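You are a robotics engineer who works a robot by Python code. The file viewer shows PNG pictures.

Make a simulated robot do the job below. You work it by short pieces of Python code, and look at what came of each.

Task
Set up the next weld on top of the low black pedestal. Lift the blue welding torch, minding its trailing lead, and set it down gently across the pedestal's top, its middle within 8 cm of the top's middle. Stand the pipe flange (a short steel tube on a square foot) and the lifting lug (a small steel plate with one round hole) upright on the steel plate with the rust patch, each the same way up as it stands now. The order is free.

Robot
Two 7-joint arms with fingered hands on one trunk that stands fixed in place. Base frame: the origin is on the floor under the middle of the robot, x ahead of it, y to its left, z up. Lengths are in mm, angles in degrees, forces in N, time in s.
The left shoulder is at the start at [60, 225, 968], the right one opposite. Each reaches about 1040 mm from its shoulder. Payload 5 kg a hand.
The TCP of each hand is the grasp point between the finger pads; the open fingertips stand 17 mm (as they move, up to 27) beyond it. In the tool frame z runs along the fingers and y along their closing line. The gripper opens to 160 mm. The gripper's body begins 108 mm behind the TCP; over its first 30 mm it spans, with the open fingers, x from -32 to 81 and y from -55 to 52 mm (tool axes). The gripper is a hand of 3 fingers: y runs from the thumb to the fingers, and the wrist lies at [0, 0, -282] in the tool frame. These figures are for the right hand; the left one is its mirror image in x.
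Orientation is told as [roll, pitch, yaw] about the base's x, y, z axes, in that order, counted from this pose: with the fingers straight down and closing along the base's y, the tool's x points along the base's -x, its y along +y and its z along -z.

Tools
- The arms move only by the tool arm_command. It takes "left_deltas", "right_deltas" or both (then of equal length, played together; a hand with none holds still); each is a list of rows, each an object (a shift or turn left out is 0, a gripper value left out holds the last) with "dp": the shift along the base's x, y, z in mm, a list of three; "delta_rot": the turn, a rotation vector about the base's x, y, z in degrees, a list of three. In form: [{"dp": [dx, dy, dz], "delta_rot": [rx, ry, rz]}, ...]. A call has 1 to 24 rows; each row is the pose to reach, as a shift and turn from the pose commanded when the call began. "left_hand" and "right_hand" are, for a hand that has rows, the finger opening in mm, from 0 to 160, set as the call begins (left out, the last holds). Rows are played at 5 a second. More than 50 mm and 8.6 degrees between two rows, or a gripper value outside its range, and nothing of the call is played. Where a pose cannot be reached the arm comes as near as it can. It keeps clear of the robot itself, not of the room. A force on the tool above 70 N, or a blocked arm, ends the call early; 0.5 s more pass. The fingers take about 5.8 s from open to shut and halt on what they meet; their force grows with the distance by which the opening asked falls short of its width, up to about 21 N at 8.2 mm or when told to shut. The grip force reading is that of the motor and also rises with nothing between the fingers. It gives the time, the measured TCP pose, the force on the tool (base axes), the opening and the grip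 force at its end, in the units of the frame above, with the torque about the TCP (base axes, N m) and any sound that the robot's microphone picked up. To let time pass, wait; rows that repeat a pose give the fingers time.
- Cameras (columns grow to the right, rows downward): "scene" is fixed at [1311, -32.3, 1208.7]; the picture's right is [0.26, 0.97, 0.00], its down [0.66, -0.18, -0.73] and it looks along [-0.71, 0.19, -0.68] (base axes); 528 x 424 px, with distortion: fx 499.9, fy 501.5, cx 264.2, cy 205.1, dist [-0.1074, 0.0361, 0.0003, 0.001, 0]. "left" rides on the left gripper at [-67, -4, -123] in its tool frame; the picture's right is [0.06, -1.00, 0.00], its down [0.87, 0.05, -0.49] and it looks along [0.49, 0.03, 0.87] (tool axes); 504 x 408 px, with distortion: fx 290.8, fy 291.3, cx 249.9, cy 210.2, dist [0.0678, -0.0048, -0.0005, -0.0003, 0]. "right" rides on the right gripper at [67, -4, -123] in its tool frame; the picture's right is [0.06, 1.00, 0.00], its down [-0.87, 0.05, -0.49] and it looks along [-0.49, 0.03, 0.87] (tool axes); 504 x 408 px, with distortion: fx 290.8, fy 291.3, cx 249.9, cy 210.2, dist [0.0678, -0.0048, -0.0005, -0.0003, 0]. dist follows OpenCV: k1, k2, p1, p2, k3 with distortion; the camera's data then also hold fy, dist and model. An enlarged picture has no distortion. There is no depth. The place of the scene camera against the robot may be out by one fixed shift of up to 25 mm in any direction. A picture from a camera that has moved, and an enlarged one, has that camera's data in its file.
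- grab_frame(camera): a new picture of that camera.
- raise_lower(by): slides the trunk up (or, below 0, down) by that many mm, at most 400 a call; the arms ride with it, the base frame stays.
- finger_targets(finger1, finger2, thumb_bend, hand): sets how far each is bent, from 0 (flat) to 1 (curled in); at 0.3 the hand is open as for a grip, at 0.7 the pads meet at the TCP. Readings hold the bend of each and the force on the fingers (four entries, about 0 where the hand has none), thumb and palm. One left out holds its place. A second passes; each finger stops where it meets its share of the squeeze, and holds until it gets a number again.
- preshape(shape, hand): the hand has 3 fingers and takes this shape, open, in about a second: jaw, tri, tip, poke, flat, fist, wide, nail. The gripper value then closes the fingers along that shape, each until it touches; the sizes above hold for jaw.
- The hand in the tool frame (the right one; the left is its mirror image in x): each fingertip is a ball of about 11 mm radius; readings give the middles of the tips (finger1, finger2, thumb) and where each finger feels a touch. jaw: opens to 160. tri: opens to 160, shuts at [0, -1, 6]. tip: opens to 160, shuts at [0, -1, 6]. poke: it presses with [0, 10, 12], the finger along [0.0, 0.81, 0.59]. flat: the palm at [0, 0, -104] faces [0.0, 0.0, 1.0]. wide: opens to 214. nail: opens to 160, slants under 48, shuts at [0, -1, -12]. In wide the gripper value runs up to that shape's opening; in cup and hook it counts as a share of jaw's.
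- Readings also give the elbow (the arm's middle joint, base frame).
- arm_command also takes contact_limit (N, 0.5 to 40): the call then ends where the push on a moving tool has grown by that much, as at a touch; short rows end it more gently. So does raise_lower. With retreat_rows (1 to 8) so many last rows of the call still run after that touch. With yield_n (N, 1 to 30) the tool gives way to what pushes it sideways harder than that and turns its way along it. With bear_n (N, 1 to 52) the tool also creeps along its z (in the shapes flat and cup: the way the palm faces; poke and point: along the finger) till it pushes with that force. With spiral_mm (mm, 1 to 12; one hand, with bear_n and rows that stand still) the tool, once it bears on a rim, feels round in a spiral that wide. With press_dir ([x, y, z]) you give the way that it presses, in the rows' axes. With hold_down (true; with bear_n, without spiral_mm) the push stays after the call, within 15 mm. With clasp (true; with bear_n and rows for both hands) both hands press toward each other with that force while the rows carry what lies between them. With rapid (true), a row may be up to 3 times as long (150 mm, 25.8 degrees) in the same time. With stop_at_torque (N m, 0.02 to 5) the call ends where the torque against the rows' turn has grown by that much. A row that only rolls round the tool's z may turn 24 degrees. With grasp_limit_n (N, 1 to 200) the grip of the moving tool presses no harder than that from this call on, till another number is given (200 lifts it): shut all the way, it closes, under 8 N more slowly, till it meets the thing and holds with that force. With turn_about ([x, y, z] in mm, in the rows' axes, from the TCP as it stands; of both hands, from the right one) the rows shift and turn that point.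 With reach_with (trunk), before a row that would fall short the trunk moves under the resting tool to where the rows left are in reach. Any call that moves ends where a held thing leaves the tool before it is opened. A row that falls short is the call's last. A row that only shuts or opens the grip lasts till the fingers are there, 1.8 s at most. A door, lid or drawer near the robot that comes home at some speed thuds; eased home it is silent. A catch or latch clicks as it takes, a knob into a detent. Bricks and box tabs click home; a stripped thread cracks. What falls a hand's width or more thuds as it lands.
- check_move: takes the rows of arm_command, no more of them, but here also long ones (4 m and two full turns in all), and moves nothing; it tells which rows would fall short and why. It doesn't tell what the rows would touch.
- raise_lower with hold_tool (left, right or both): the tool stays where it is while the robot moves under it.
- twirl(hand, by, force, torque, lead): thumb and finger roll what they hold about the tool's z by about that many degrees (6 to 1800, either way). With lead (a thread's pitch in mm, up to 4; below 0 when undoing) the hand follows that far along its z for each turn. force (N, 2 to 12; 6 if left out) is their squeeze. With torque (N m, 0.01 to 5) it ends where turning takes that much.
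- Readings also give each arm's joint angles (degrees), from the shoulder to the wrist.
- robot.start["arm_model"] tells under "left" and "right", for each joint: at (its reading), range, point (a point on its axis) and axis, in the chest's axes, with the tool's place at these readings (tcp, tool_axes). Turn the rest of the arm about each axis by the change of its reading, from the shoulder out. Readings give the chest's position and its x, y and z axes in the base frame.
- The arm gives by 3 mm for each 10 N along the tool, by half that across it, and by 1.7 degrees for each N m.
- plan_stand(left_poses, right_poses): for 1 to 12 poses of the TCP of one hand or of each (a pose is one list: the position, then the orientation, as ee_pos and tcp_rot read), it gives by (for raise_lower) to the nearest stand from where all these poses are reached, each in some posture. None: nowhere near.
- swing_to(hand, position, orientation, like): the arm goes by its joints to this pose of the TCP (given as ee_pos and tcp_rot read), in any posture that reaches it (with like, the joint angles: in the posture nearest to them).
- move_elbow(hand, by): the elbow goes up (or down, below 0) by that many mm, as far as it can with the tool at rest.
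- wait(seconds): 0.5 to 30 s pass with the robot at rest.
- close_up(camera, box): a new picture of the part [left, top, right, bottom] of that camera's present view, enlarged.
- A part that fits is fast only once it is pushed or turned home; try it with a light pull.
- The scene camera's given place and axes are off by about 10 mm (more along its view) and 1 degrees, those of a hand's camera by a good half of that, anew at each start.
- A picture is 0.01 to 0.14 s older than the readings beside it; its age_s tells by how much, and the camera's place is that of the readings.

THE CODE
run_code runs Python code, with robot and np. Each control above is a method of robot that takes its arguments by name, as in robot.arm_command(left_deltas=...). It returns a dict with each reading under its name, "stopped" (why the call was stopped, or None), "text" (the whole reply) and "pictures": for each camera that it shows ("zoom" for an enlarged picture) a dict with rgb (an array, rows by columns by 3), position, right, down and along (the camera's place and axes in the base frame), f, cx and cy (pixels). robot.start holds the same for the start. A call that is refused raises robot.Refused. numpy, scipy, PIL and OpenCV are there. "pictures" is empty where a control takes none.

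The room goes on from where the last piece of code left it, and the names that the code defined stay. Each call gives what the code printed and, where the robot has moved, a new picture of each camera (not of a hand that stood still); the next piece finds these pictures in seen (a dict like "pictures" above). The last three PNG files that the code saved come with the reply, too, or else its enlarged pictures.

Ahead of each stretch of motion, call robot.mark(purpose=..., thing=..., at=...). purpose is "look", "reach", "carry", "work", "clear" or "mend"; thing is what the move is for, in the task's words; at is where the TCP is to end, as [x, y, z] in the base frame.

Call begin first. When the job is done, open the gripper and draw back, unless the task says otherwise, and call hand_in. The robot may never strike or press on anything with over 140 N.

Request:
begin()

```text
The code runs in /workdir/runs/start0.
time_s: 0.0
left_ee_pos: [605.2, 419.8, 817.6]
left_tcp_rot: [0.0, 0.0, 0.0]
left_contact_force: [-0.4, -0.1, 0.7]
left_wrist_torque: [-0.01, 0.03, 0.01]
left_opening: 160.0
left_gripper_force: 0.2
left_shape: jaw
left_bend: [0.3, 0.3, 0.3]
left_finger forces: [0.0, 0.1, 0.1, 0.0, 0.1, 0.0]
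left_fingertips: [[-15.2, 90.8, 5.7], [15.2, 90.7, 6.0], [-0.1, -92.6, 5.3]]
left_joint angles: [10.2, 30.2, -5.7, 89.1, -38.0, 67.0, 66.9]
left_elbow: [293.3, 380.8, 1257.9]
right_ee_pos: [594.7, -95.6, 786.4]
right_tcp_rot: [0.0, 0.1, 0.0]
right_contact_force: [-0.1, 0.2, -0.2]
right_wrist_torque: [-0.02, -0.04, -0.03]
right_opening: 159.8
right_gripper_force: 0.1
right_shape: jaw
right_bend: [0.3, 0.3, 0.3]
right_finger forces: [0.1, 0.1, 0.1, 0.0, 0.1, 0.0]
right_fingertips: [[14.8, 90.0, 6.9], [-14.7, 90.4, 7.0], [0.0, -91.4, 5.6]]
right_joint angles: [-5.2, 40.9, 15.7, 97.4, -54.1, 64.9, -65.4]
right_elbow: [347.9, -288.1, 1240.6]
trunk travel left (down, up): [-356.0, 234.0]
chest position: [-0.3, -0.3, 967.9]
chest axes: [[1.0, 0.0, -0.0001], [0.0, 1.0, -0.0001], [0.0001, 0.0001, 1.0]]
at 0 s; pictures: scene, right, left
```

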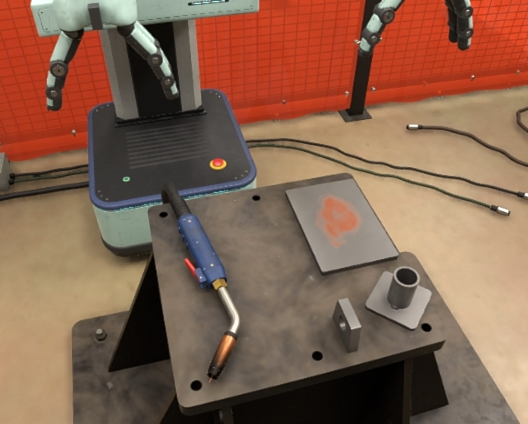

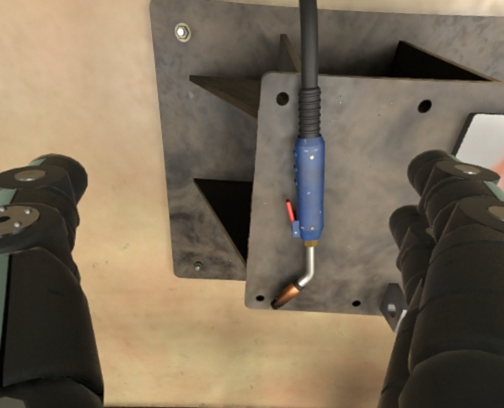

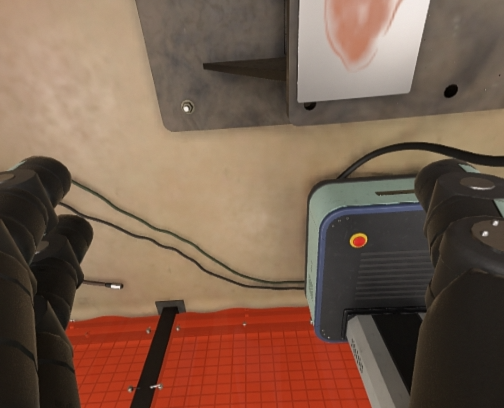

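```python
import json
from PIL import Image
print({k:v for k,v in robot.start.items() if k not in('pictures','text')})
for c,p in robot.start['pictures'].items():
    print(c,{k:v for k,v in p.items() if k!='rgb'})
    Image.fromarray(p['rgb']).resize((p['rgb'].shape[1]*2,p['rgb'].shape[0]*2),Image.LANCZOS).save(f'{c}0.png')
```

```text
{'stopped': None, 'time_s': 0.0, 'left_ee_pos': [605.2, 419.8, 817.6], 'left_tcp_rot': [0.0, 0.0, 0.0], 'left_contact_force': [-0.4, -0.1, 0.7], 'left_wrist_torque': [-0.01, 0.03, 0.01], 'left_opening': 160.0, 'left_gripper_force': 0.2, 'left_shape': 'jaw', 'left_bend': [0.3, 0.3, 0.3], 'left_finger forces': [0.0, 0.1, 0.1, 0.0, 0.1, 0.0], 'left_fingertips': [[-15.2, 90.8, 5.7], [15.2, 90.7, 6.0], [-0.1, -92.6, 5.3]], 'left_joint angles': [10.2, 30.2, -5.7, 89.1, -38.0, 67.0, 66.9], 'left_elbow': [293.3, 380.8, 1257.9], 'right_ee_pos': [594.7, -95.6, 786.4], 'right_tcp_rot': [0.0, 0.1, 0.0], 'right_contact_force': [-0.1, 0.2, -0.2], 'right_wrist_torque': [-0.02, -0.04, -0.03], 'right_opening': 159.8, 'right_gripper_force': 0.1, 'right_shape': 'jaw', 'right_bend': [0.3, 0.3, 0.3], 'right_finger forces': [0.1, 0.1, 0.1, 0.0, 0.1, 0.0], 'right_fingertips': [[14.8, 90.0, 6.9], [-14.7, 90.4, 7.0], [0.0, -91.4, 5.6]], 'right_joint angles': [-5.2, 40.9, 15.7, 97.4, -54.1, 64.9, -65.4], 'right_elbow': [347.9, -288.1, 1240.6], 'trunk travel left (down, up)': [-356.0, 234.0], 'chest position': [-0.3, -0.3, 967.9], 'chest axes': [[1.0, 0.0, -0.0001], [0.0, 1.0, -0.0001], [0.0001, 0.0001, 1.0]], 'arm_model': {'left': {'at': [10.2, 30.2, -5.72, 89.05, -38.05, 67.0, 66.91], 'range': [[-129.0, 129.0], [-84.0, 118.0], [-147.0, 147.0], [2.0, 147.0], [-164.0, 164.0], [-164.0, 164.0], [-172.0, 172.0]], 'point': [[59.9, 166.2, -160.3], [59.9, 224.8, 0.1], [119.5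, 270.5, 94.3], [291.0, 379.9, 292.3], [404.3, 402.5, 261.7], [605.4, 419.3, 131.3], [605.4, 419.3, 61.3]], 'axis': [[-0.0001, 0.3428, 0.9394], [-0.1771, 0.9245, -0.3374], [-0.495, -0.38, -0.7814], [-0.261, 0.9228, -0.2834], [-0.8369, -0.0699, 0.5429], [-0.3397, 0.7965, 0.5002], [-0.0002, -0.0001, 1.0]], 'slides': [False, False, False, False, False, False, False], 'tcp': [605.4, 419.3, -150.5], 'tool_axes': [[-1.0, 0.0, -0.0002], [0.0, 1.0, 0.0001], [0.0002, 0.0001, -1.0]]}, 'right': {'at': [-5.24, 40.94, 15.67, 97.37, -54.1, 64.92, -65.4], 'range': [[-129.0, 129.0], [-84.0, 118.0], [-147.0, 147.0], [2.0, 147.0], [-164.0, 164.0], [-164.0, 164.0], [-172.0, 172.0]], 'point': [[59.9, -166.3, -160.4], [59.9, -224.9, 0.1], [138.5, -249.3, 88.1], [349.2, -285.7, 274.8], [446.9, -228.4, 236.4], [593.5, -95.5, 100.1], [593.5, -95.5, 30.1]], 'axis': [[0.0001, 0.343, -0.9394], [-0.0913, 0.9354, 0.3415], [0.6525, -0.2029, 0.7302], [-0.291, 0.8225, 0.4886], [0.6102, 0.553, -0.5674], [-0.3595, 0.7875, -0.5006], [0.001, -0.0001, -1.0]], 'slides': [False, False, False, False, False, False, False], 'tcp': [593.7, -95.5, -181.7], 'tool_axes': [[-1.0, 0.0007, -0.001], [0.0007, 1.0, -0.0001], [0.001, -0.0001, -1.0]]}}}
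scene {'position': array([1311. ,  -32.3, 1208.7]), 'right': array([0.259 , 0.9659, 0.    ]), 'down': array([ 0.6583, -0.1765, -0.7317]), 'along': array([-0.7068,  0.1895, -0.6816]), 'f': 499.9, 'cx': 264.2, 'cy': 205.1, 'fy': 501.5, 'dist': array([-0.1074,  0.0361,  0.0003,  0.001 ,  0.    ]), 'model': 'radial', 'age_s': 0.025}
right {'position': array([528.4, -99.1, 909.1]), 'right': array([-6.060e-02,  9.982e-01, -4.000e-04]), 'down': array([0.8685, 0.0529, 0.4928]), 'along': array([ 0.492 ,  0.0295, -0.8701]), 'f': 290.8, 'cx': 249.9, 'cy': 210.2, 'fy': 291.3, 'dist': array([ 0.0678, -0.0048, -0.0005, -0.0003,  0.    ]), 'model': 'radial', 'age_s': 0.054}
left {'position': array([671.9, 416. , 941.2]), 'right': array([-6.260e-02, -9.981e-01,  1.000e-04]), 'down': array([-0.8691,  0.0544,  0.4915]), 'along': array([-0.4906,  0.0307, -0.8708]), 'f': 290.8, 'cx': 249.9, 'cy': 210.2, 'fy': 291.3, 'dist': array([ 0.0678, -0.0048, -0.0005, -0.0003,  0.    ]), 'model': 'radial', 'age_s': 0.026}
at 0 s; pictures: scene0.png, right0.png, left0.png
```

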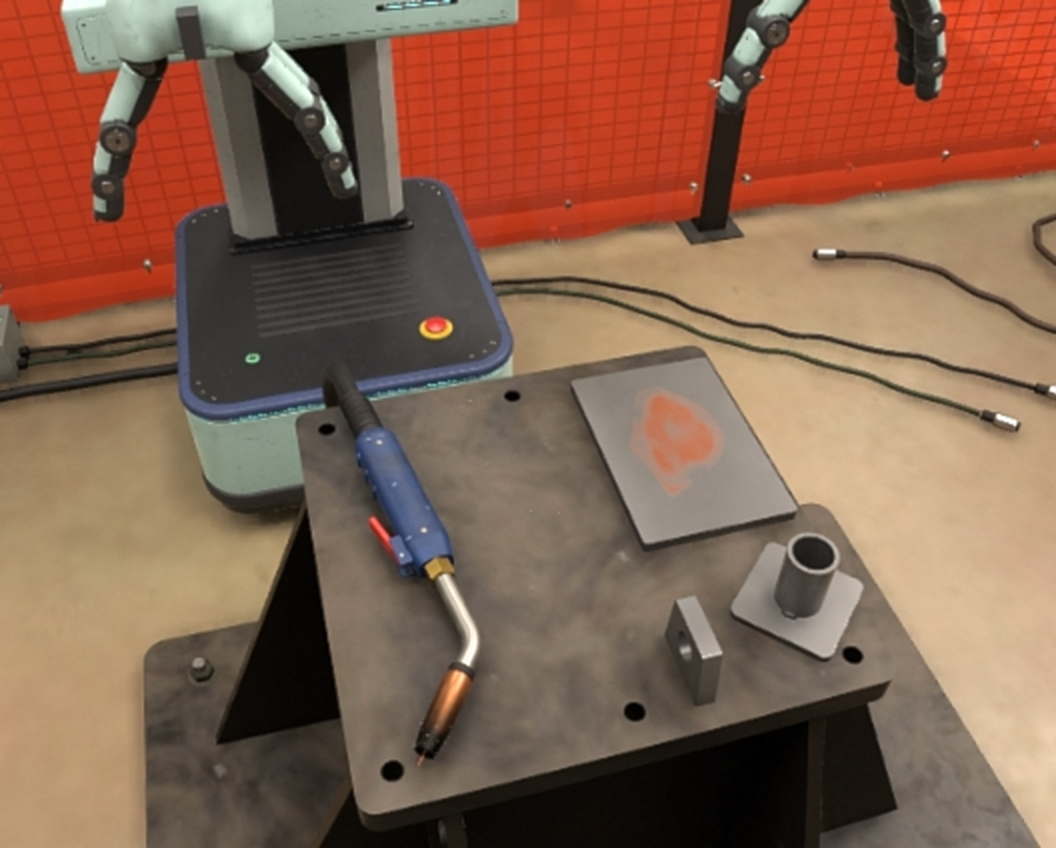

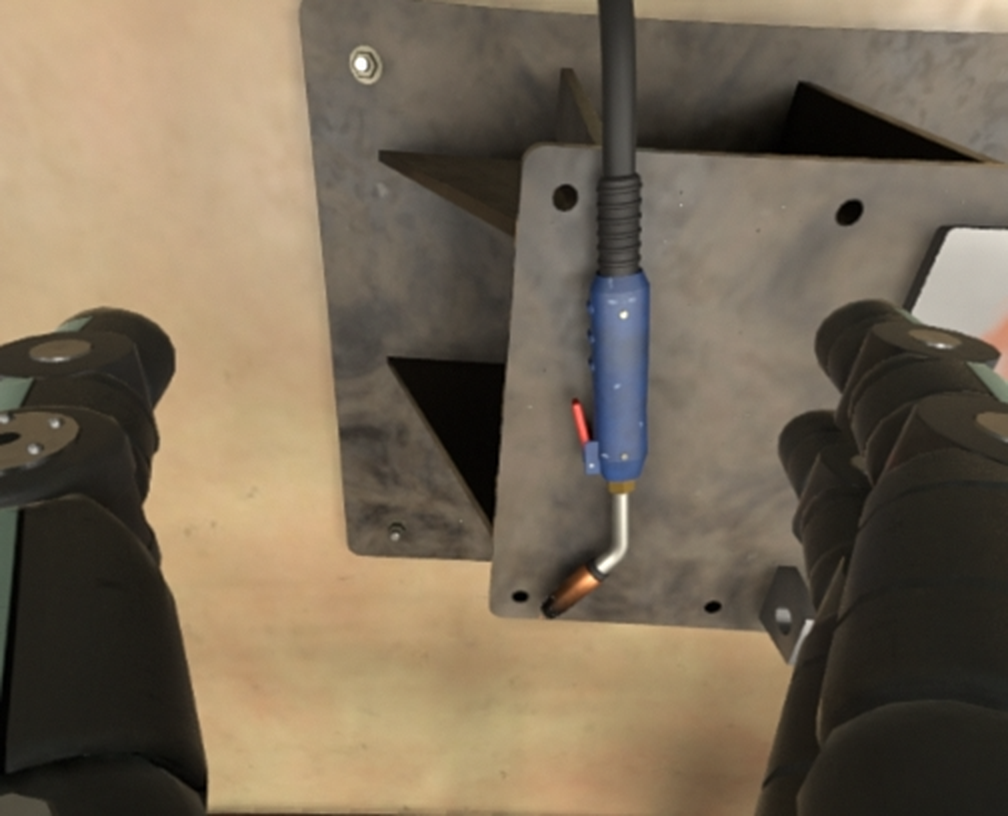

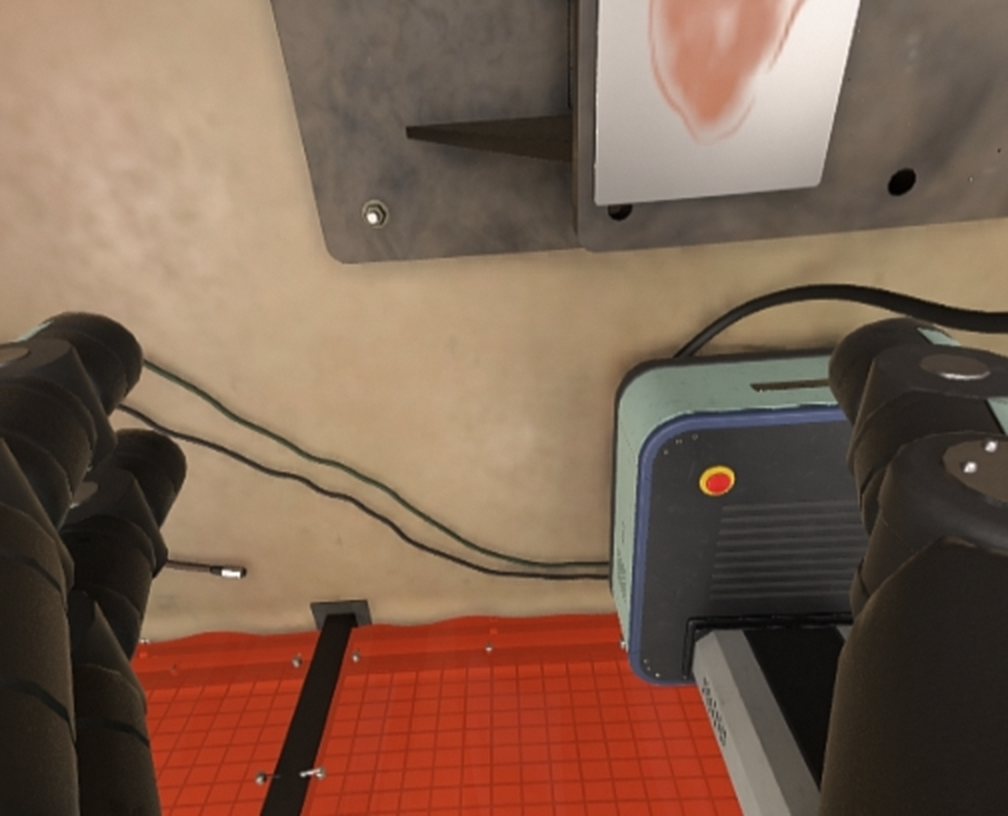

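```python
import cv2
def zoom(cam,box,name):
    r=robot.close_up(camera=cam,box=box)
    p=r['pictures']['zoom']
    Image.fromarray(p['rgb']).save(name+'.png')
    print(name,p['rgb'].shape,{k:v for k,v in p.items() if k!='rgb'})
    return p
Z={}
Z['s_obj']=zoom('scene',[320,250,450,370],'s_obj')
Z['s_torch']=zoom('scene',[135,175,300,405],'s_torch')
Z['s_plate']=zoom('scene',[240,160,420,290],'s_plate')
```

```text
s_obj (425, 528, 3) {'position': array([1311. ,  -32.3, 1208.7]), 'right': array([0.259 , 0.9659, 0.    ]), 'down': array([ 0.6583, -0.1765, -0.7317]), 'along': array([-0.7068,  0.1895, -0.6816]), 'f': 1718.7, 'cx': -159.3, 'cy': -154.4, 'age_s': 0.025}
s_torch (425, 528, 3) {'position': array([1311. ,  -32.3, 1208.7]), 'right': array([0.259 , 0.9659, 0.    ]), 'down': array([ 0.6583, -0.1765, -0.7317]), 'along': array([-0.7068,  0.1895, -0.6816]), 'f': 906.4, 'cx': 351.1, 'cy': 54.8, 'age_s': 0.025}
s_plate (425, 528, 3) {'position': array([1311. ,  -32.3, 1208.7]), 'right': array([0.259 , 0.9659, 0.    ]), 'down': array([ 0.6583, -0.1765, -0.7317]), 'along': array([-0.7068,  0.1895, -0.6816]), 'f': 1450.2, 'cx': 70.3, 'cy': 154.0, 'age_s': 0.025}
at 0 s; pictures: s_obj.png, s_torch.png, s_plate.png
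```

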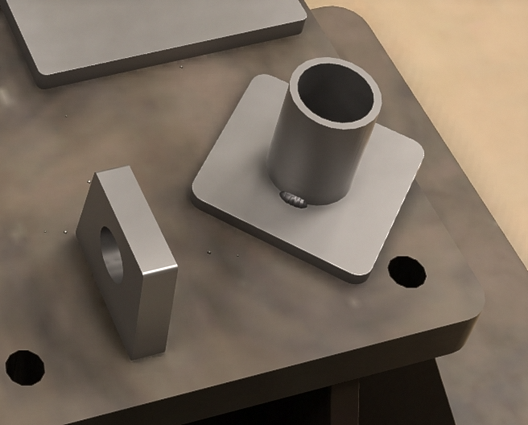

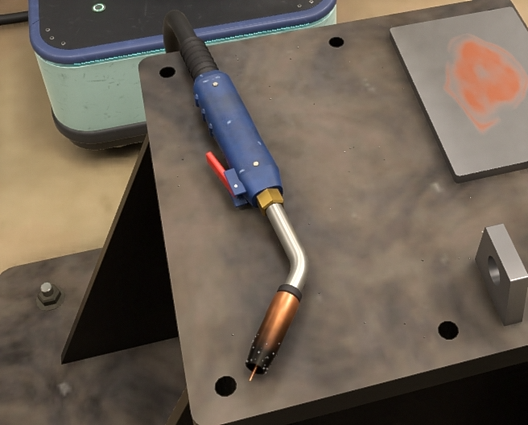

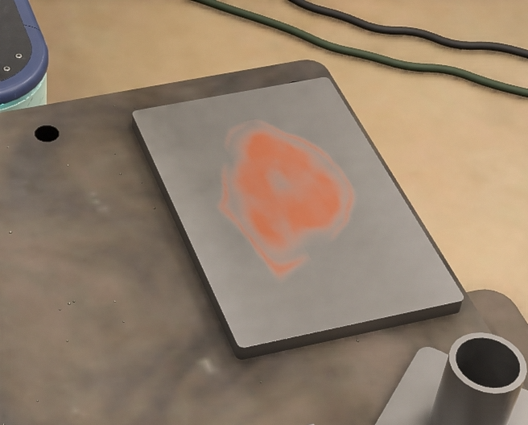

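```python
def ray(p,u,v):
    fx=p['f']; fy=p.get('fy',fx)
    if p.get('dist') is not None:
        K=np.array([[fx,0,p['cx']],[0,fy,p['cy']],[0,0,1]])
        x,y=cv2.undistortPointsIter(np.array([[[u,v]]],float),K,np.array(p['dist'],float),None,None,(3,100,1e-9))[0,0]
    else:
        x=(u-p['cx'])/fx; y=(v-p['cy'])/fy
    d=x*np.array(p['right'])+y*np.array(p['down'])+np.array(p['along'])
    return np.array(p['position'],float),d/np.linalg.norm(d)
def proj(p,X):
    X=np.atleast_2d(np.array(X,float))-p['position']
    c=np.stack([X@p['right'],X@p['down'],X@p['along']],1)
    fx=p['f']; fy=p.get('fy',fx)
    K=np.array([[fx,0,p['cx']],[0,fy,p['cy']],[0,0,1]])
    d=np.array(p['dist'],float) if p.get('dist') is not None else np.zeros(5)
    return cv2.projectPoints(c,np.zeros(3),np.zeros(3),K,d)[0][:,0]
def onz(p,u,v,z):
    o,d=ray(p,u,v); return o+d*(z-o[2])/d[2]
def tri(*obs):
    A=np.zeros((3,3));b=np.zeros(3);R=[]
    for p,u,v in obs:
        o,d=ray(p,u,v);M=np.eye(3)-np.outer(d,d);A+=M;b+=M@o;R.append((o,M))
    X=np.linalg.solve(A,b)
    return X,[round(float(np.linalg.norm(M@(X-o))),1) for o,M in R]
np.set_printoptions(precision=1,suppress=True)
P0=robot.start['pictures']
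def hole(cam,u,v,h=20):
    H,W=P0[cam]['rgb'].shape[:2]
    r=robot.close_up(camera=cam,box=[max(0,u-h*2),max(0,v-h*1.6),min(W,u+h*2),min(H,v+h*1.6)])
    p=r['pictures']['zoom']
    cur=robot.grab_frame(camera=cam)['pictures'][cam]
    o,d=ray(cur,u,v); uv=proj(p,o+d*500)[0]
    g=p['rgb'].astype(float).mean(2)
    from scipy import ndimage as ni
    g=ni.gaussian_filter(g,1)
    lab,n=ni.label(g<40)
    l=lab[int(uv[1]),int(uv[0])]
    ys,xs=np.nonzero(lab==l)
    print(cam,u,v,l,len(xs),xs.mean(),ys.mean(),uv)
    return (p,xs.mean(),ys.mean())
Hs={}
Hs['A']=[hole('scene',163,214),hole('right',282,98)]
Hs['B']=[hole('scene',256,198),hole('right',424,106),hole('left',451,91)]
Hs['D']=[hole('scene',196,385),hole('right',260,298)]
Hs['E']=[hole('scene',317,355),hole('right',356,303)]
Hs['F']=[hole('scene',426,327)]
for k,o in Hs.items():
    if len(o)>1: print(k,tri(*o))
print(tri(Hs['B'][1],Hs['B'][2]))
```

```text
scene 163 214 11 1788 267.82774049217 215.94183445190157 [265.7 212.1]
right 282 98 7 4720 254.6646186440678 202.81504237288135 [251.6 202.1]
scene 256 198 1 1627 264.1462814996927 212.29932390903502 [263.9 212.3]
right 424 106 2 5351 258.9805643804896 205.5184077742478 [255.  204.2]
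left 451 91 1 5262 253.2029646522235 204.27290003800837 [255.2 204.2]
scene 196 385 4 4089 266.96845194424066 212.93739300562484 [266.4 209.4]
right 260 298 3 1672 251.98385167464116 206.54066985645932 [251.8 205.6]
scene 317 355 3 3718 263.875470683163 215.88918773534158 [262.2 210.1]
right 356 303 3 1701 255.48030570252791 207.2986478542034 [253.7 204.7]
scene 426 327 1 3020 261.6980132450331 212.53344370860927 [260.4 209.7]
A (array([583.3, -48.9, 529.7]), [7.1, 7.1])
B (array([586.6, 142.3, 512.6]), [16.2, 13.5, 11.6])
D (array([942.3, -46.9, 510.6]), [8.1, 8.1])
E (array([945.3, 140.5, 510.7]), [11.9, 11.9])
(array([591.2, 139.3, 491.1]), [0.2, 0.2])
at 0 s; pictures: 019_zoom.png, 021_zoom.png, 023_zoom.png
```

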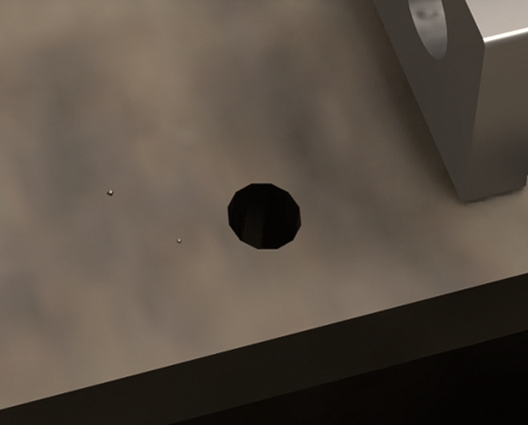

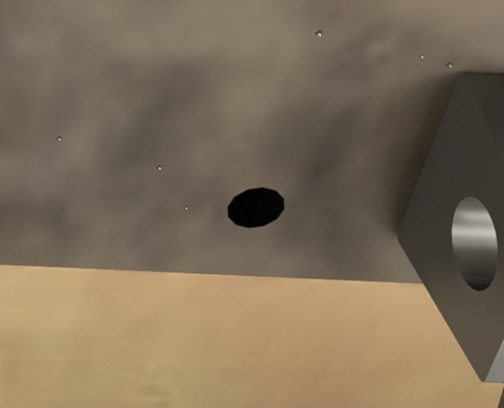

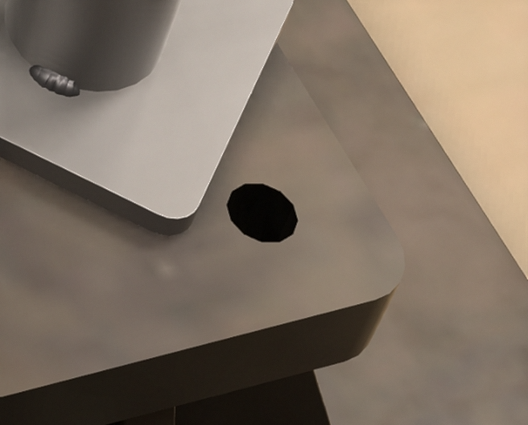

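```python
Z['s_rh']=zoom('scene',[35,20,195,130],'s_rh')
Z['s_lh']=zoom('scene',[345,0,485,80],'s_lh')
def tool_R(rpy):
    from scipy.spatial.transform import Rotation as Rot
    return Rot.from_euler('xyz',rpy,degrees=True).as_matrix()@np.diag([-1,1,-1.])
from scipy.spatial.transform import Rotation as Rot
S=robot.start
for h,k in(('right','s_rh'),('left','s_lh')):
    T=np.array(S[h+'_ee_pos'])+np.array(S[h+'_fingertips'])@tool_R(S[h+'_tcp_rot']).T
    uv=proj(Z[k],T); print(T,uv)
    im=cv2.resize(Z[k]['rgb'],None,fx=2,fy=2,interpolation=cv2.INTER_CUBIC)
    for t,q in zip(T,uv):
        rr=11*Z[k]['f']/((t-Z[k]['position'])@Z[k]['along'])
        cv2.circle(im,(int(q[0]*2),int(q[1]*2)),int(rr*2),(0,255,0),1)
    Image.fromarray(im).save(k+'.png')
```

```text
s_rh (425, 528, 3) {'position': array([1311. ,  -32.3, 1208.7]), 'right': array([0.3, 1. , 0. ]), 'down': array([ 0.7, -0.2, -0.7]), 'along': array([-0.7,  0.2, -0.7]), 'f': 1566.7, 'cx': 745.9, 'cy': 630.4, 'age_s': 0.025}
s_lh (425, 528, 3) {'position': array([1311. ,  -32.3, 1208.7]), 'right': array([0.3, 1. , 0. ]), 'down': array([ 0.7, -0.2, -0.7]), 'along': array([-0.7,  0.2, -0.7]), 'f': 1792.3, 'cx': -292.4, 'cy': 818.3, 'age_s': 0.025}
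[[ 579.9   -5.6  779.5]
 [ 609.4   -5.2  779.4]
 [ 594.7 -187.   780.8]] [[431.2 299.5]
 [438.9 329.3]
 [ 63.2 363.1]]
[[620.4 510.6 811.9]
 [590.  510.5 811.6]
 [605.3 327.2 812.3]] [[426.5 277.1]
 [392.7 250.3]
 [ 59.7 308.8]]
at 0 s; pictures: s_rh.png, s_lh.png
```

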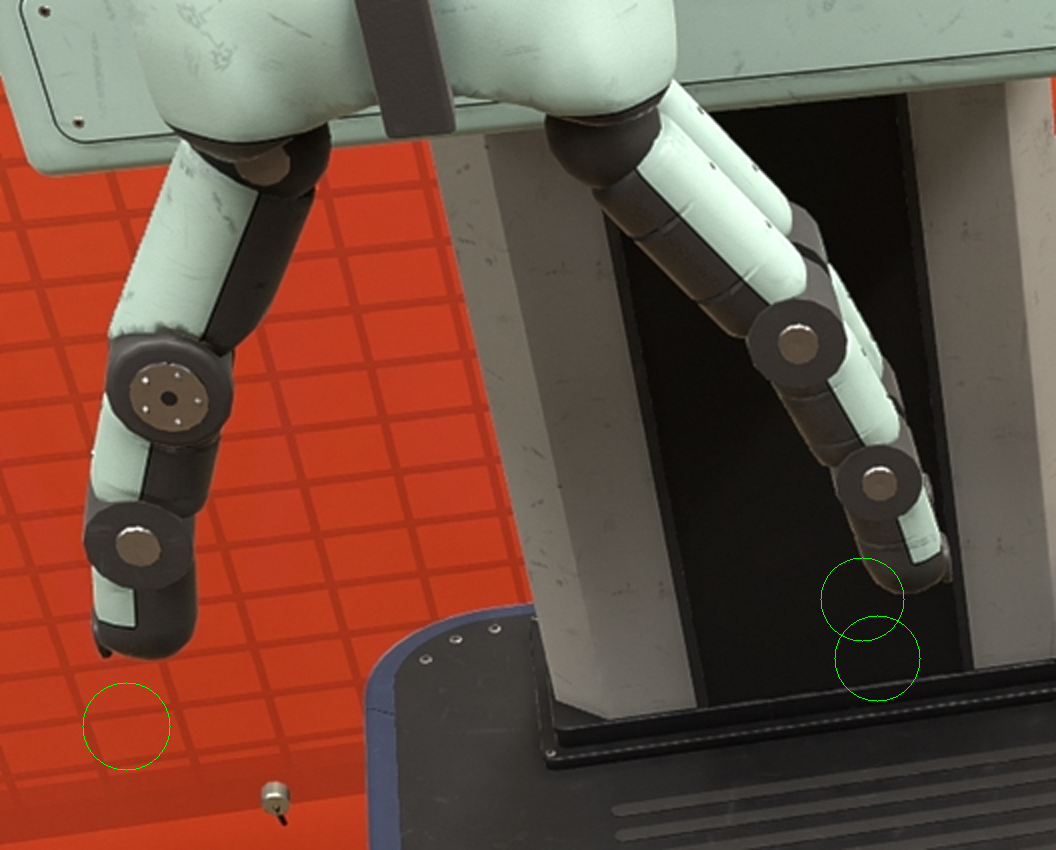

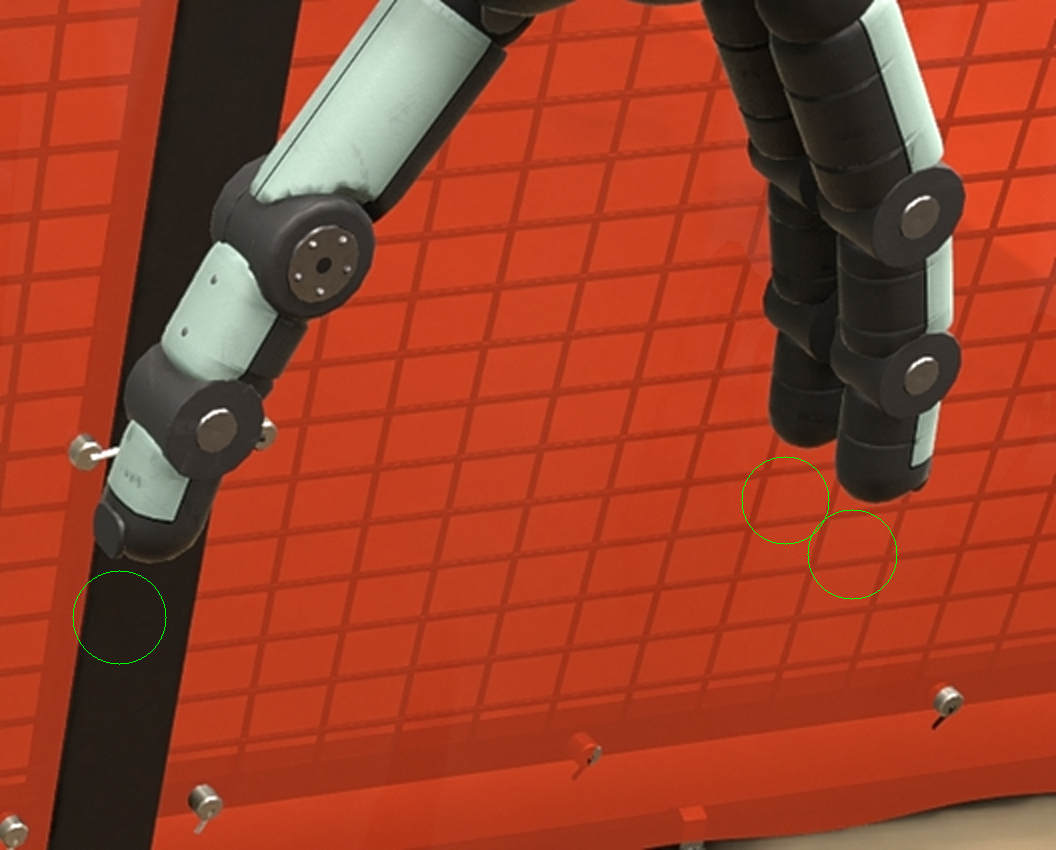

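```python
np.set_printoptions(precision=2,suppress=True)
def zoom2(cam,box,name,s=2):
    r=robot.close_up(camera=cam,box=box)
    p=r['pictures']['zoom']
    Image.fromarray(cv2.resize(p['rgb'],None,fx=s,fy=s,interpolation=cv2.INTER_CUBIC)).save(name+'.png')
    p['cam']=cam
    Z[name]=p
    return p
zoom2('right',[235,55,385,320],'r_torch')
zoom2('left',[280,0,470,135],'l_plate')
zoom2('right',[400,60,504,170],'r_plate')
```

```text
at 0 s; pictures: r_torch.png, l_plate.png, r_plate.png
```

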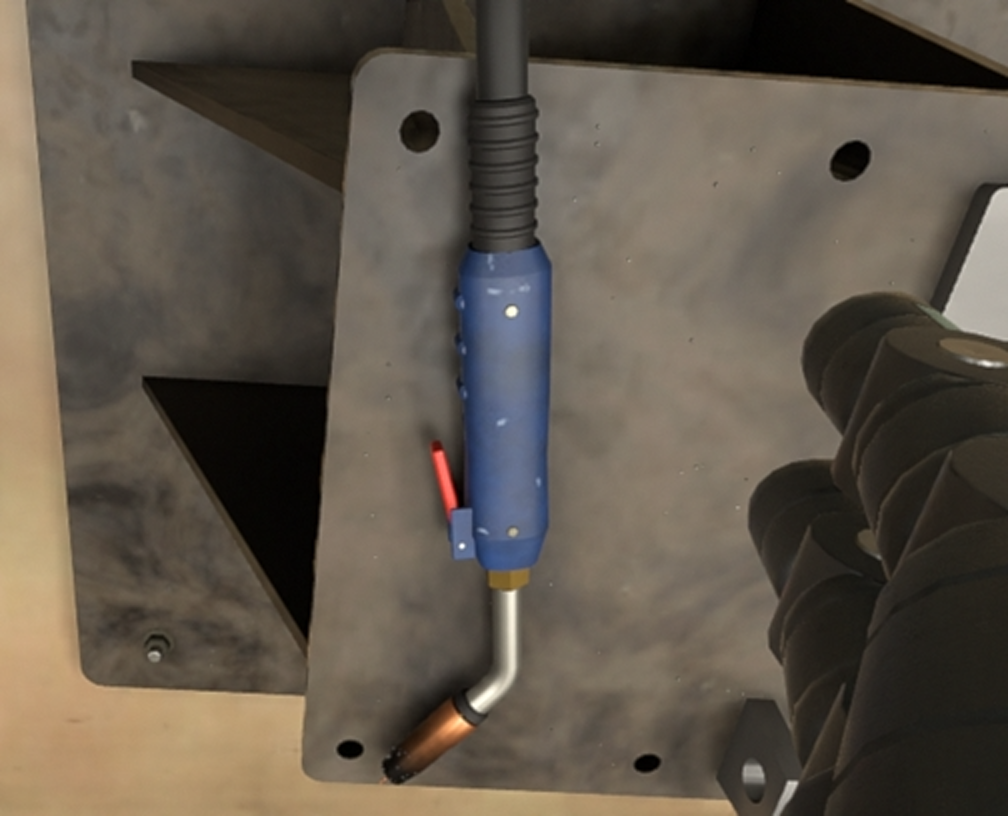

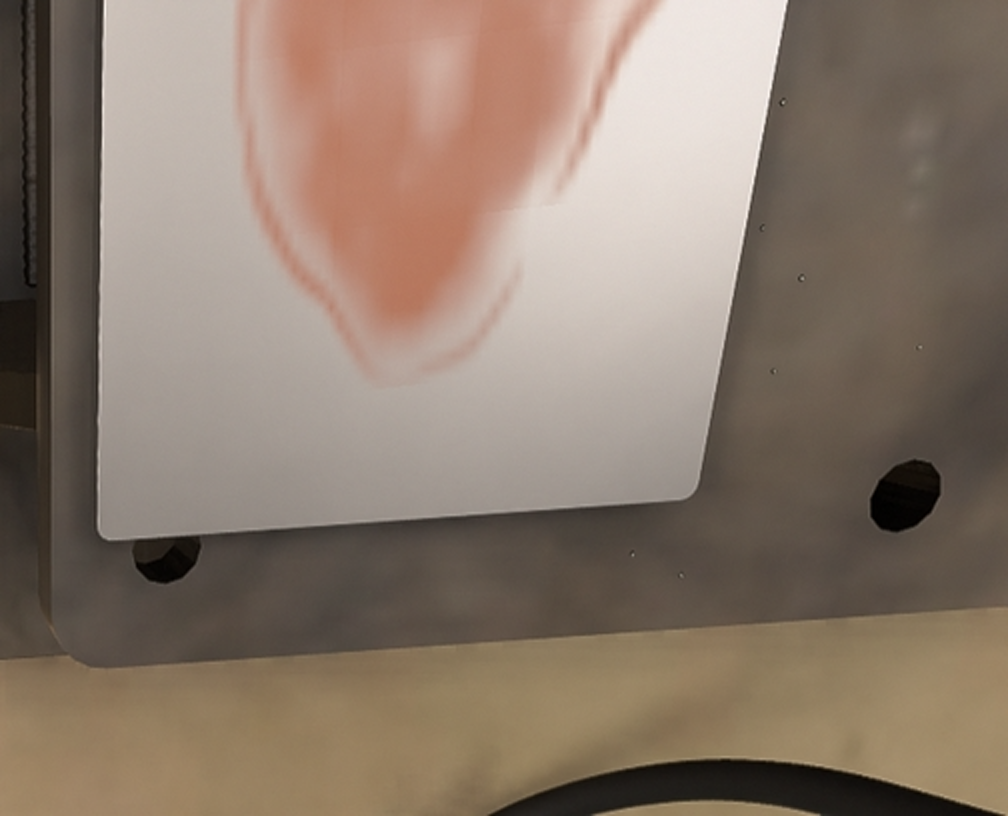

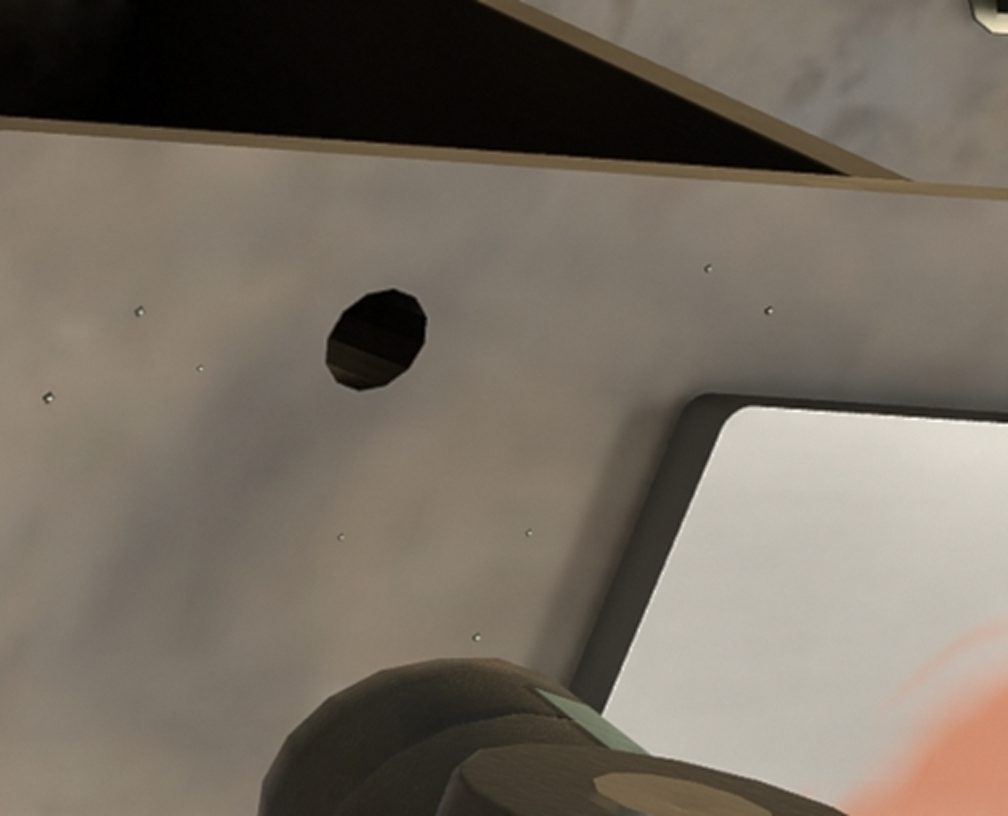

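```python
zoom2('scene',[150,180,260,300],'s_handle')
zoom2('scene',[275,165,410,280],'s_plate')
zoom2('scene',[325,255,450,360],'s_obj')
```

```text
at 0 s; pictures: s_handle.png, s_plate.png, s_obj.png
```

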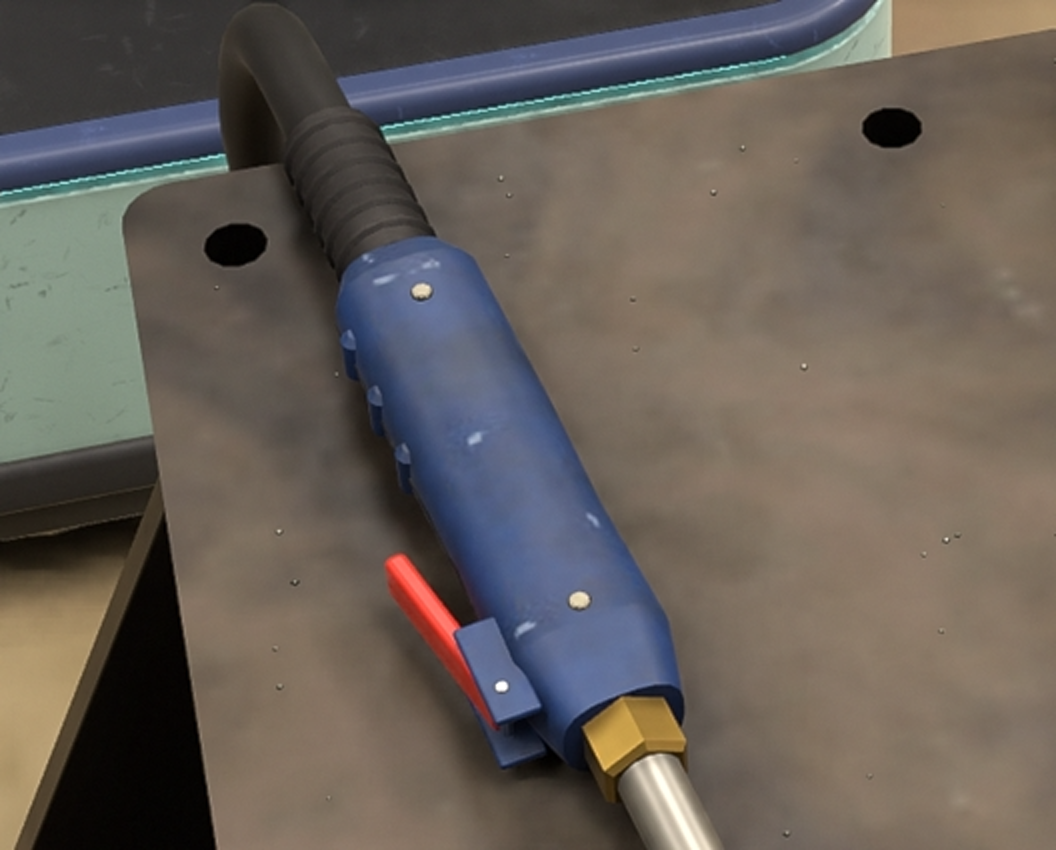

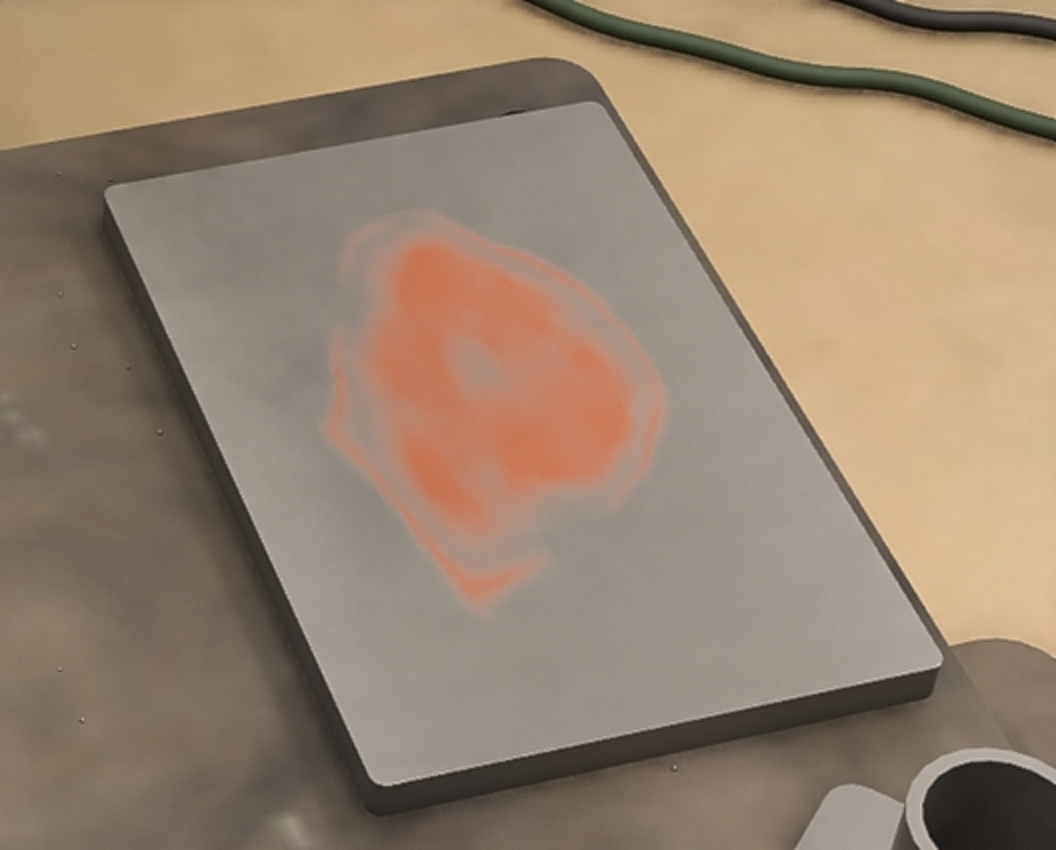

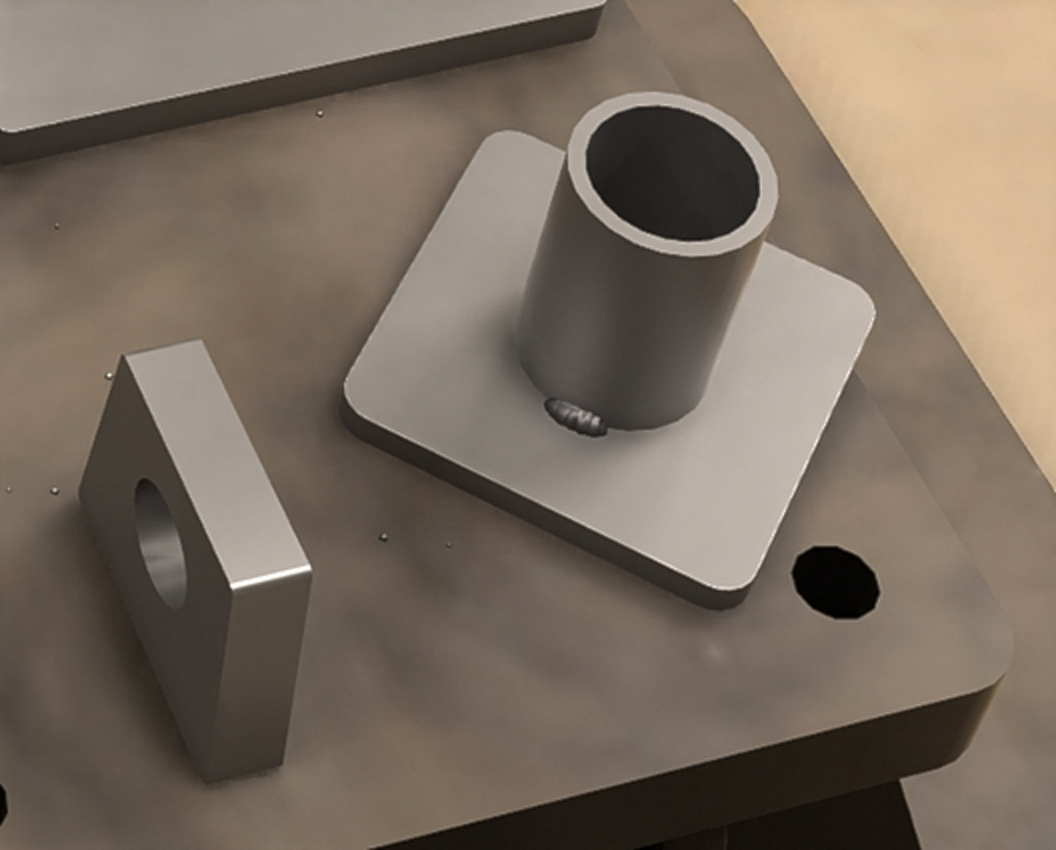

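```python
from scipy.optimize import least_squares
def h2(u,v): return ((u+.5)/2-.5,(v+.5)/2-.5)
for c in P0: P0[c]['cam']=c
Z['s_rh']['cam']=Z['s_lh']['cam']=Z['s_torch']['cam']='scene'
for k,cs in dict(A=['scene','right'],B=['scene','right','left'],D=['scene','right'],E=['scene','right'],F=['scene']).items():
    for o,c in zip(Hs[k],cs): o[0]['cam']=c
def O(n,u,v): 
    p=Z[n] if n in Z else P0[n]
    return (p,)+h2(u,v)
pts=[] # (kind, obs, known)
for k in 'ABDE': pts.append(('top',Hs[k],None))
for o in ([O('l_plate',632,553),O('r_plate',769,311),O('s_plate',110,180)],
 [O('l_plate',681,575),O('r_plate',708,268),O('s_plate',59,174)],
 [O('l_plate',773,371),O('r_plate',529,533),O('s_plate',60,294)],
 [O('l_plate',801,278),O('r_plate',476,637),O('s_plate',73,346)],
 [O('l_plate',919,347),O('r_plate',341,537)],
 [O('l_plate',762,228),O('s_plate',128,367)],
 [O('l_plate',783,102),O('s_plate',159,432)]): pts.append(('top',o,None))
for o in ([O('r_torch',511.5,311.5),O('s_handle',422,291)],[O('r_torch',513,532),O('s_handle',580,600)],[O('r_torch',462,546),O('s_handle',502,687)],
  [O('scene',436,325),O('left',717,481)],[O('scene',200,662),O('right',361,63)],[O('scene',824,254),O('left',232,572)]): pts.append(('free',o,None))
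for o,X in ((O('s_rh',147,612),[594.7,-187,780.8]),(O('s_rh',905,550),[609.4,-5.2,779.4]),(O('s_lh',152,512),[605.3,327.2,812.3]),(O('s_lh',880,457),[620.4,510.6,811.9]),(O('s_lh',812,402),[590,510.5,811.6])):
    pts.append(('known',[o],np.array(X)))
CAL={c:np.zeros(6) for c in('scene','right','left')}
def cor(p,cal=None):
    cal=(cal or CAL)[p['cam']]
    R=np.stack([p['right'],p['down'],p['along']],1)
    R2=R@Rot.from_rotvec(cal[3:],degrees=True).as_matrix()
    q=dict(p); q['position']=p['position']+R@cal[:3]; q['right'],q['down'],q['along']=R2.T
    return q
def BA(pts,zt0=495,zfix=None):
    X0=[]
    for k,o,X in pts:
        X0.append(X if X is not None else tri(*o)[0])
    x0=np.concatenate([np.zeros(18),[zt0],np.ravel(X0)])
    def res(x):
        cal=dict(scene=x[:6],right=x[6:12],left=x[12:18]); r=[]
        r+=list(x[:3]/15)+list(x[3:6]/0.8)+list(x[6:9]/4)+list(x[9:12]/0.45)+list(x[12:15]/4)+list(x[15:18]/0.45)
        if zfix is not None: r.append((x[18]-zfix)/1)
        for i,(k,o,Xk) in enumerate(pts):
            X=x[19+3*i:22+3*i]
            if k=='top': r.append((X[2]-x[18])/0.5)
            if k=='known': r+=list((X-Xk)/1.5)
            for p,u,v in o:
                r+=list((proj(cor(p,cal),X)[0]-[u,v])/0.7)
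        return np.array(r)
    s=least_squares(res,x0,x_scale='jac')
    C=np.linalg.inv(s.jac.T@s.jac); sd=np.sqrt(np.diag(C))
    x=s.x
    print('cost',s.cost,len(s.fun)-len(x),'zt',x[18],sd[18]); print(x[:18].reshape(3,6)); print(sd[:18].reshape(3,6))
    return dict(scene=x[:6],right=x[6:12],left=x[12:18]),x[18],x[19:].reshape(-1,3),sd[19:].reshape(-1,3)
CAL,zt,XX,SD=BA(pts)
print(np.c_[XX,SD])
```

```text
cost 8.52299928724206 47 zt 497.72956144543116 2.893610421498494
[[-14.86  13.51  -1.31  -0.86   0.64  -0.32]
 [ -0.12   3.02  -5.31   0.05   0.31  -0.33]
 [  1.75   0.05   4.37  -0.31   0.35   0.05]]
[[3.61 2.09 2.27 0.13 0.2  0.13]
 [1.51 3.18 1.3  0.12 0.16 0.2 ]
 [2.49 2.64 2.5  0.28 0.27 0.27]]
[[ 588.78  -50.61  497.39    2.84    1.08    2.89]
 [ 588.76  140.29  497.65    2.79    1.14    2.91]
 [ 961.2   -49.01  497.72    1.97    1.62    2.9 ]
 [ 960.67  141.99  497.8     1.76    1.8     2.95]
 [ 579.    208.67  497.91    2.85    1.31    2.89]
 [ 572.69  194.81  497.82    2.87    1.27    2.89]
 [ 620.84  181.32  497.84    2.68    1.25    2.9 ]
 [ 641.19  179.05  497.69    2.61    1.26    2.9 ]
 [ 624.09  146.3   497.69    2.66    1.19    2.92]
 [ 652.55  191.12  497.76    2.57    1.31    2.91]
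 [ 678.11  191.91  497.74    2.49    1.34    2.91]
 [ 655.53   -5.28  532.99    2.61    1.05    2.76]
 [ 769.13   15.17  532.95    2.27    1.19    2.77]
 [ 784.32   -7.24  525.11    2.25    1.21    2.81]
 [ 165.32  133.36  260.72    7.66    2.7     6.8 ]
 [ 519.27 -271.8    50.2     3.92    2.7     6.83]
 [-236.08 1057.47  -39.08   42.91   30.34   36.09]
 [ 594.56 -187.19  781.1     1.4     1.19    1.16]
 [ 609.1    -4.81  779.95    1.36    0.93    1.05]
 [ 605.66  327.46  811.89    1.28    0.97    0.93]
 [ 620.66  510.57  811.39    1.26    1.16    1.  ]
 [ 590.08  510.49  811.43    1.27    1.15    0.99]]
at 0 s; pictures: none, as the robot has not moved
```

```python
def Pz(n,u,v,z):
    p,a,b=O(n,u,v); return onz(cor(p),a,b,z)
def height(n,base,top,z0):
    B=Pz(n,*base,z0); p,a,b=O(n,*top); o,d=ray(cor(p),a,b)
    t=((B-o)[:2]@d[:2])/(d[:2]@d[:2]); X=o+t*d
    return B,X
print('plate h',height('s_plate',(380,815),(380,785),zt),height('s_plate',(930,698),(937,667),zt))
print('plate',[Pz('s_plate',u,v,zt+12) for u,v in((101,187),(599,98),(947,664),(373,789))])
print('lug',height('s_obj',(208,783),(231,586),zt),height('s_obj',(281,766),(312,569),zt),height('s_obj',(78,495),(123,355),zt))
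print('flange foot',height('s_obj',(722,609),(726,590),zt))
print('top corners',[Pz('scene',u,v,zt) for u,v in((295,415),(700,343),(893,680),(360,818))])
# ortho image
def ortho(p,z,x0=520,x1=1020,y0=-110,y1=410,s=2):
    xs=np.arange(x0,x1,1/s); ys=np.arange(y0,y1,1/s)
    G=np.stack(np.meshgrid(xs,ys,indexing='ij'),-1)
    X=np.c_[G.reshape(-1,2),np.full(G.shape[0]*G.shape[1],z)]
    uv=proj(cor(p),X).reshape(G.shape).astype(np.float32)
    im=cv2.remap(p['rgb'],uv[...,0],uv[...,1],cv2.INTER_CUBIC)
    for x in range(int(np.ceil(x0/50)*50),x1,50):
        cv2.line(im,(0,int((x-x0)*s)),(im.shape[1],int((x-x0)*s)),(0,200,0),1); cv2.putText(im,str(x),(2,int((x-x0)*s)-2),0,0.5,(255,255,0),1)
    for y in range(int(np.ceil(y0/50)*50),y1,50):
        cv2.line(im,(int((y-y0)*s),0),(int((y-y0)*s),im.shape[0]),(0,200,0),1); cv2.putText(im,str(y),(int((y-y0)*s)+2,14),0,0.5,(255,255,0),1)
    return im
Image.fromarray(ortho(P0['scene'],zt)).save('o1.png')
Image.fromarray(ortho(Z['r_torch'],zt+17)).save('o2.png')
```

```text
plate h (array([813.94, 204.49, 497.73]), array([813.47, 203.55, 508.95])) (array([814.23, 349.81, 497.73]), array([813.88, 349.37, 509.31]))
plate [array([593.6 , 200.9 , 509.73]), array([593.  , 351.34, 509.73]), array([813.93, 351.97, 509.73]), array([814.75, 201.23, 509.73])]
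lug (array([969.17, 190.22, 497.73]), array([966.58, 186.38, 566.07])) (array([969.43, 205.63, 497.73]), array([967.09, 202.38, 566.1 ])) (array([900.21, 189.18, 497.73]), array([902.03, 192.31, 548.77]))
flange foot (array([959.63, 307.15, 497.73]), array([959.17, 306.69, 504.31]))
top corners [array([560.05, -79.8 , 497.73]), array([557.49, 360.98, 497.73]), array([990.04, 353.56, 497.73]), array([990.84, -78.31, 497.73])]
at 0 s; pictures: o1.png, o2.png
```

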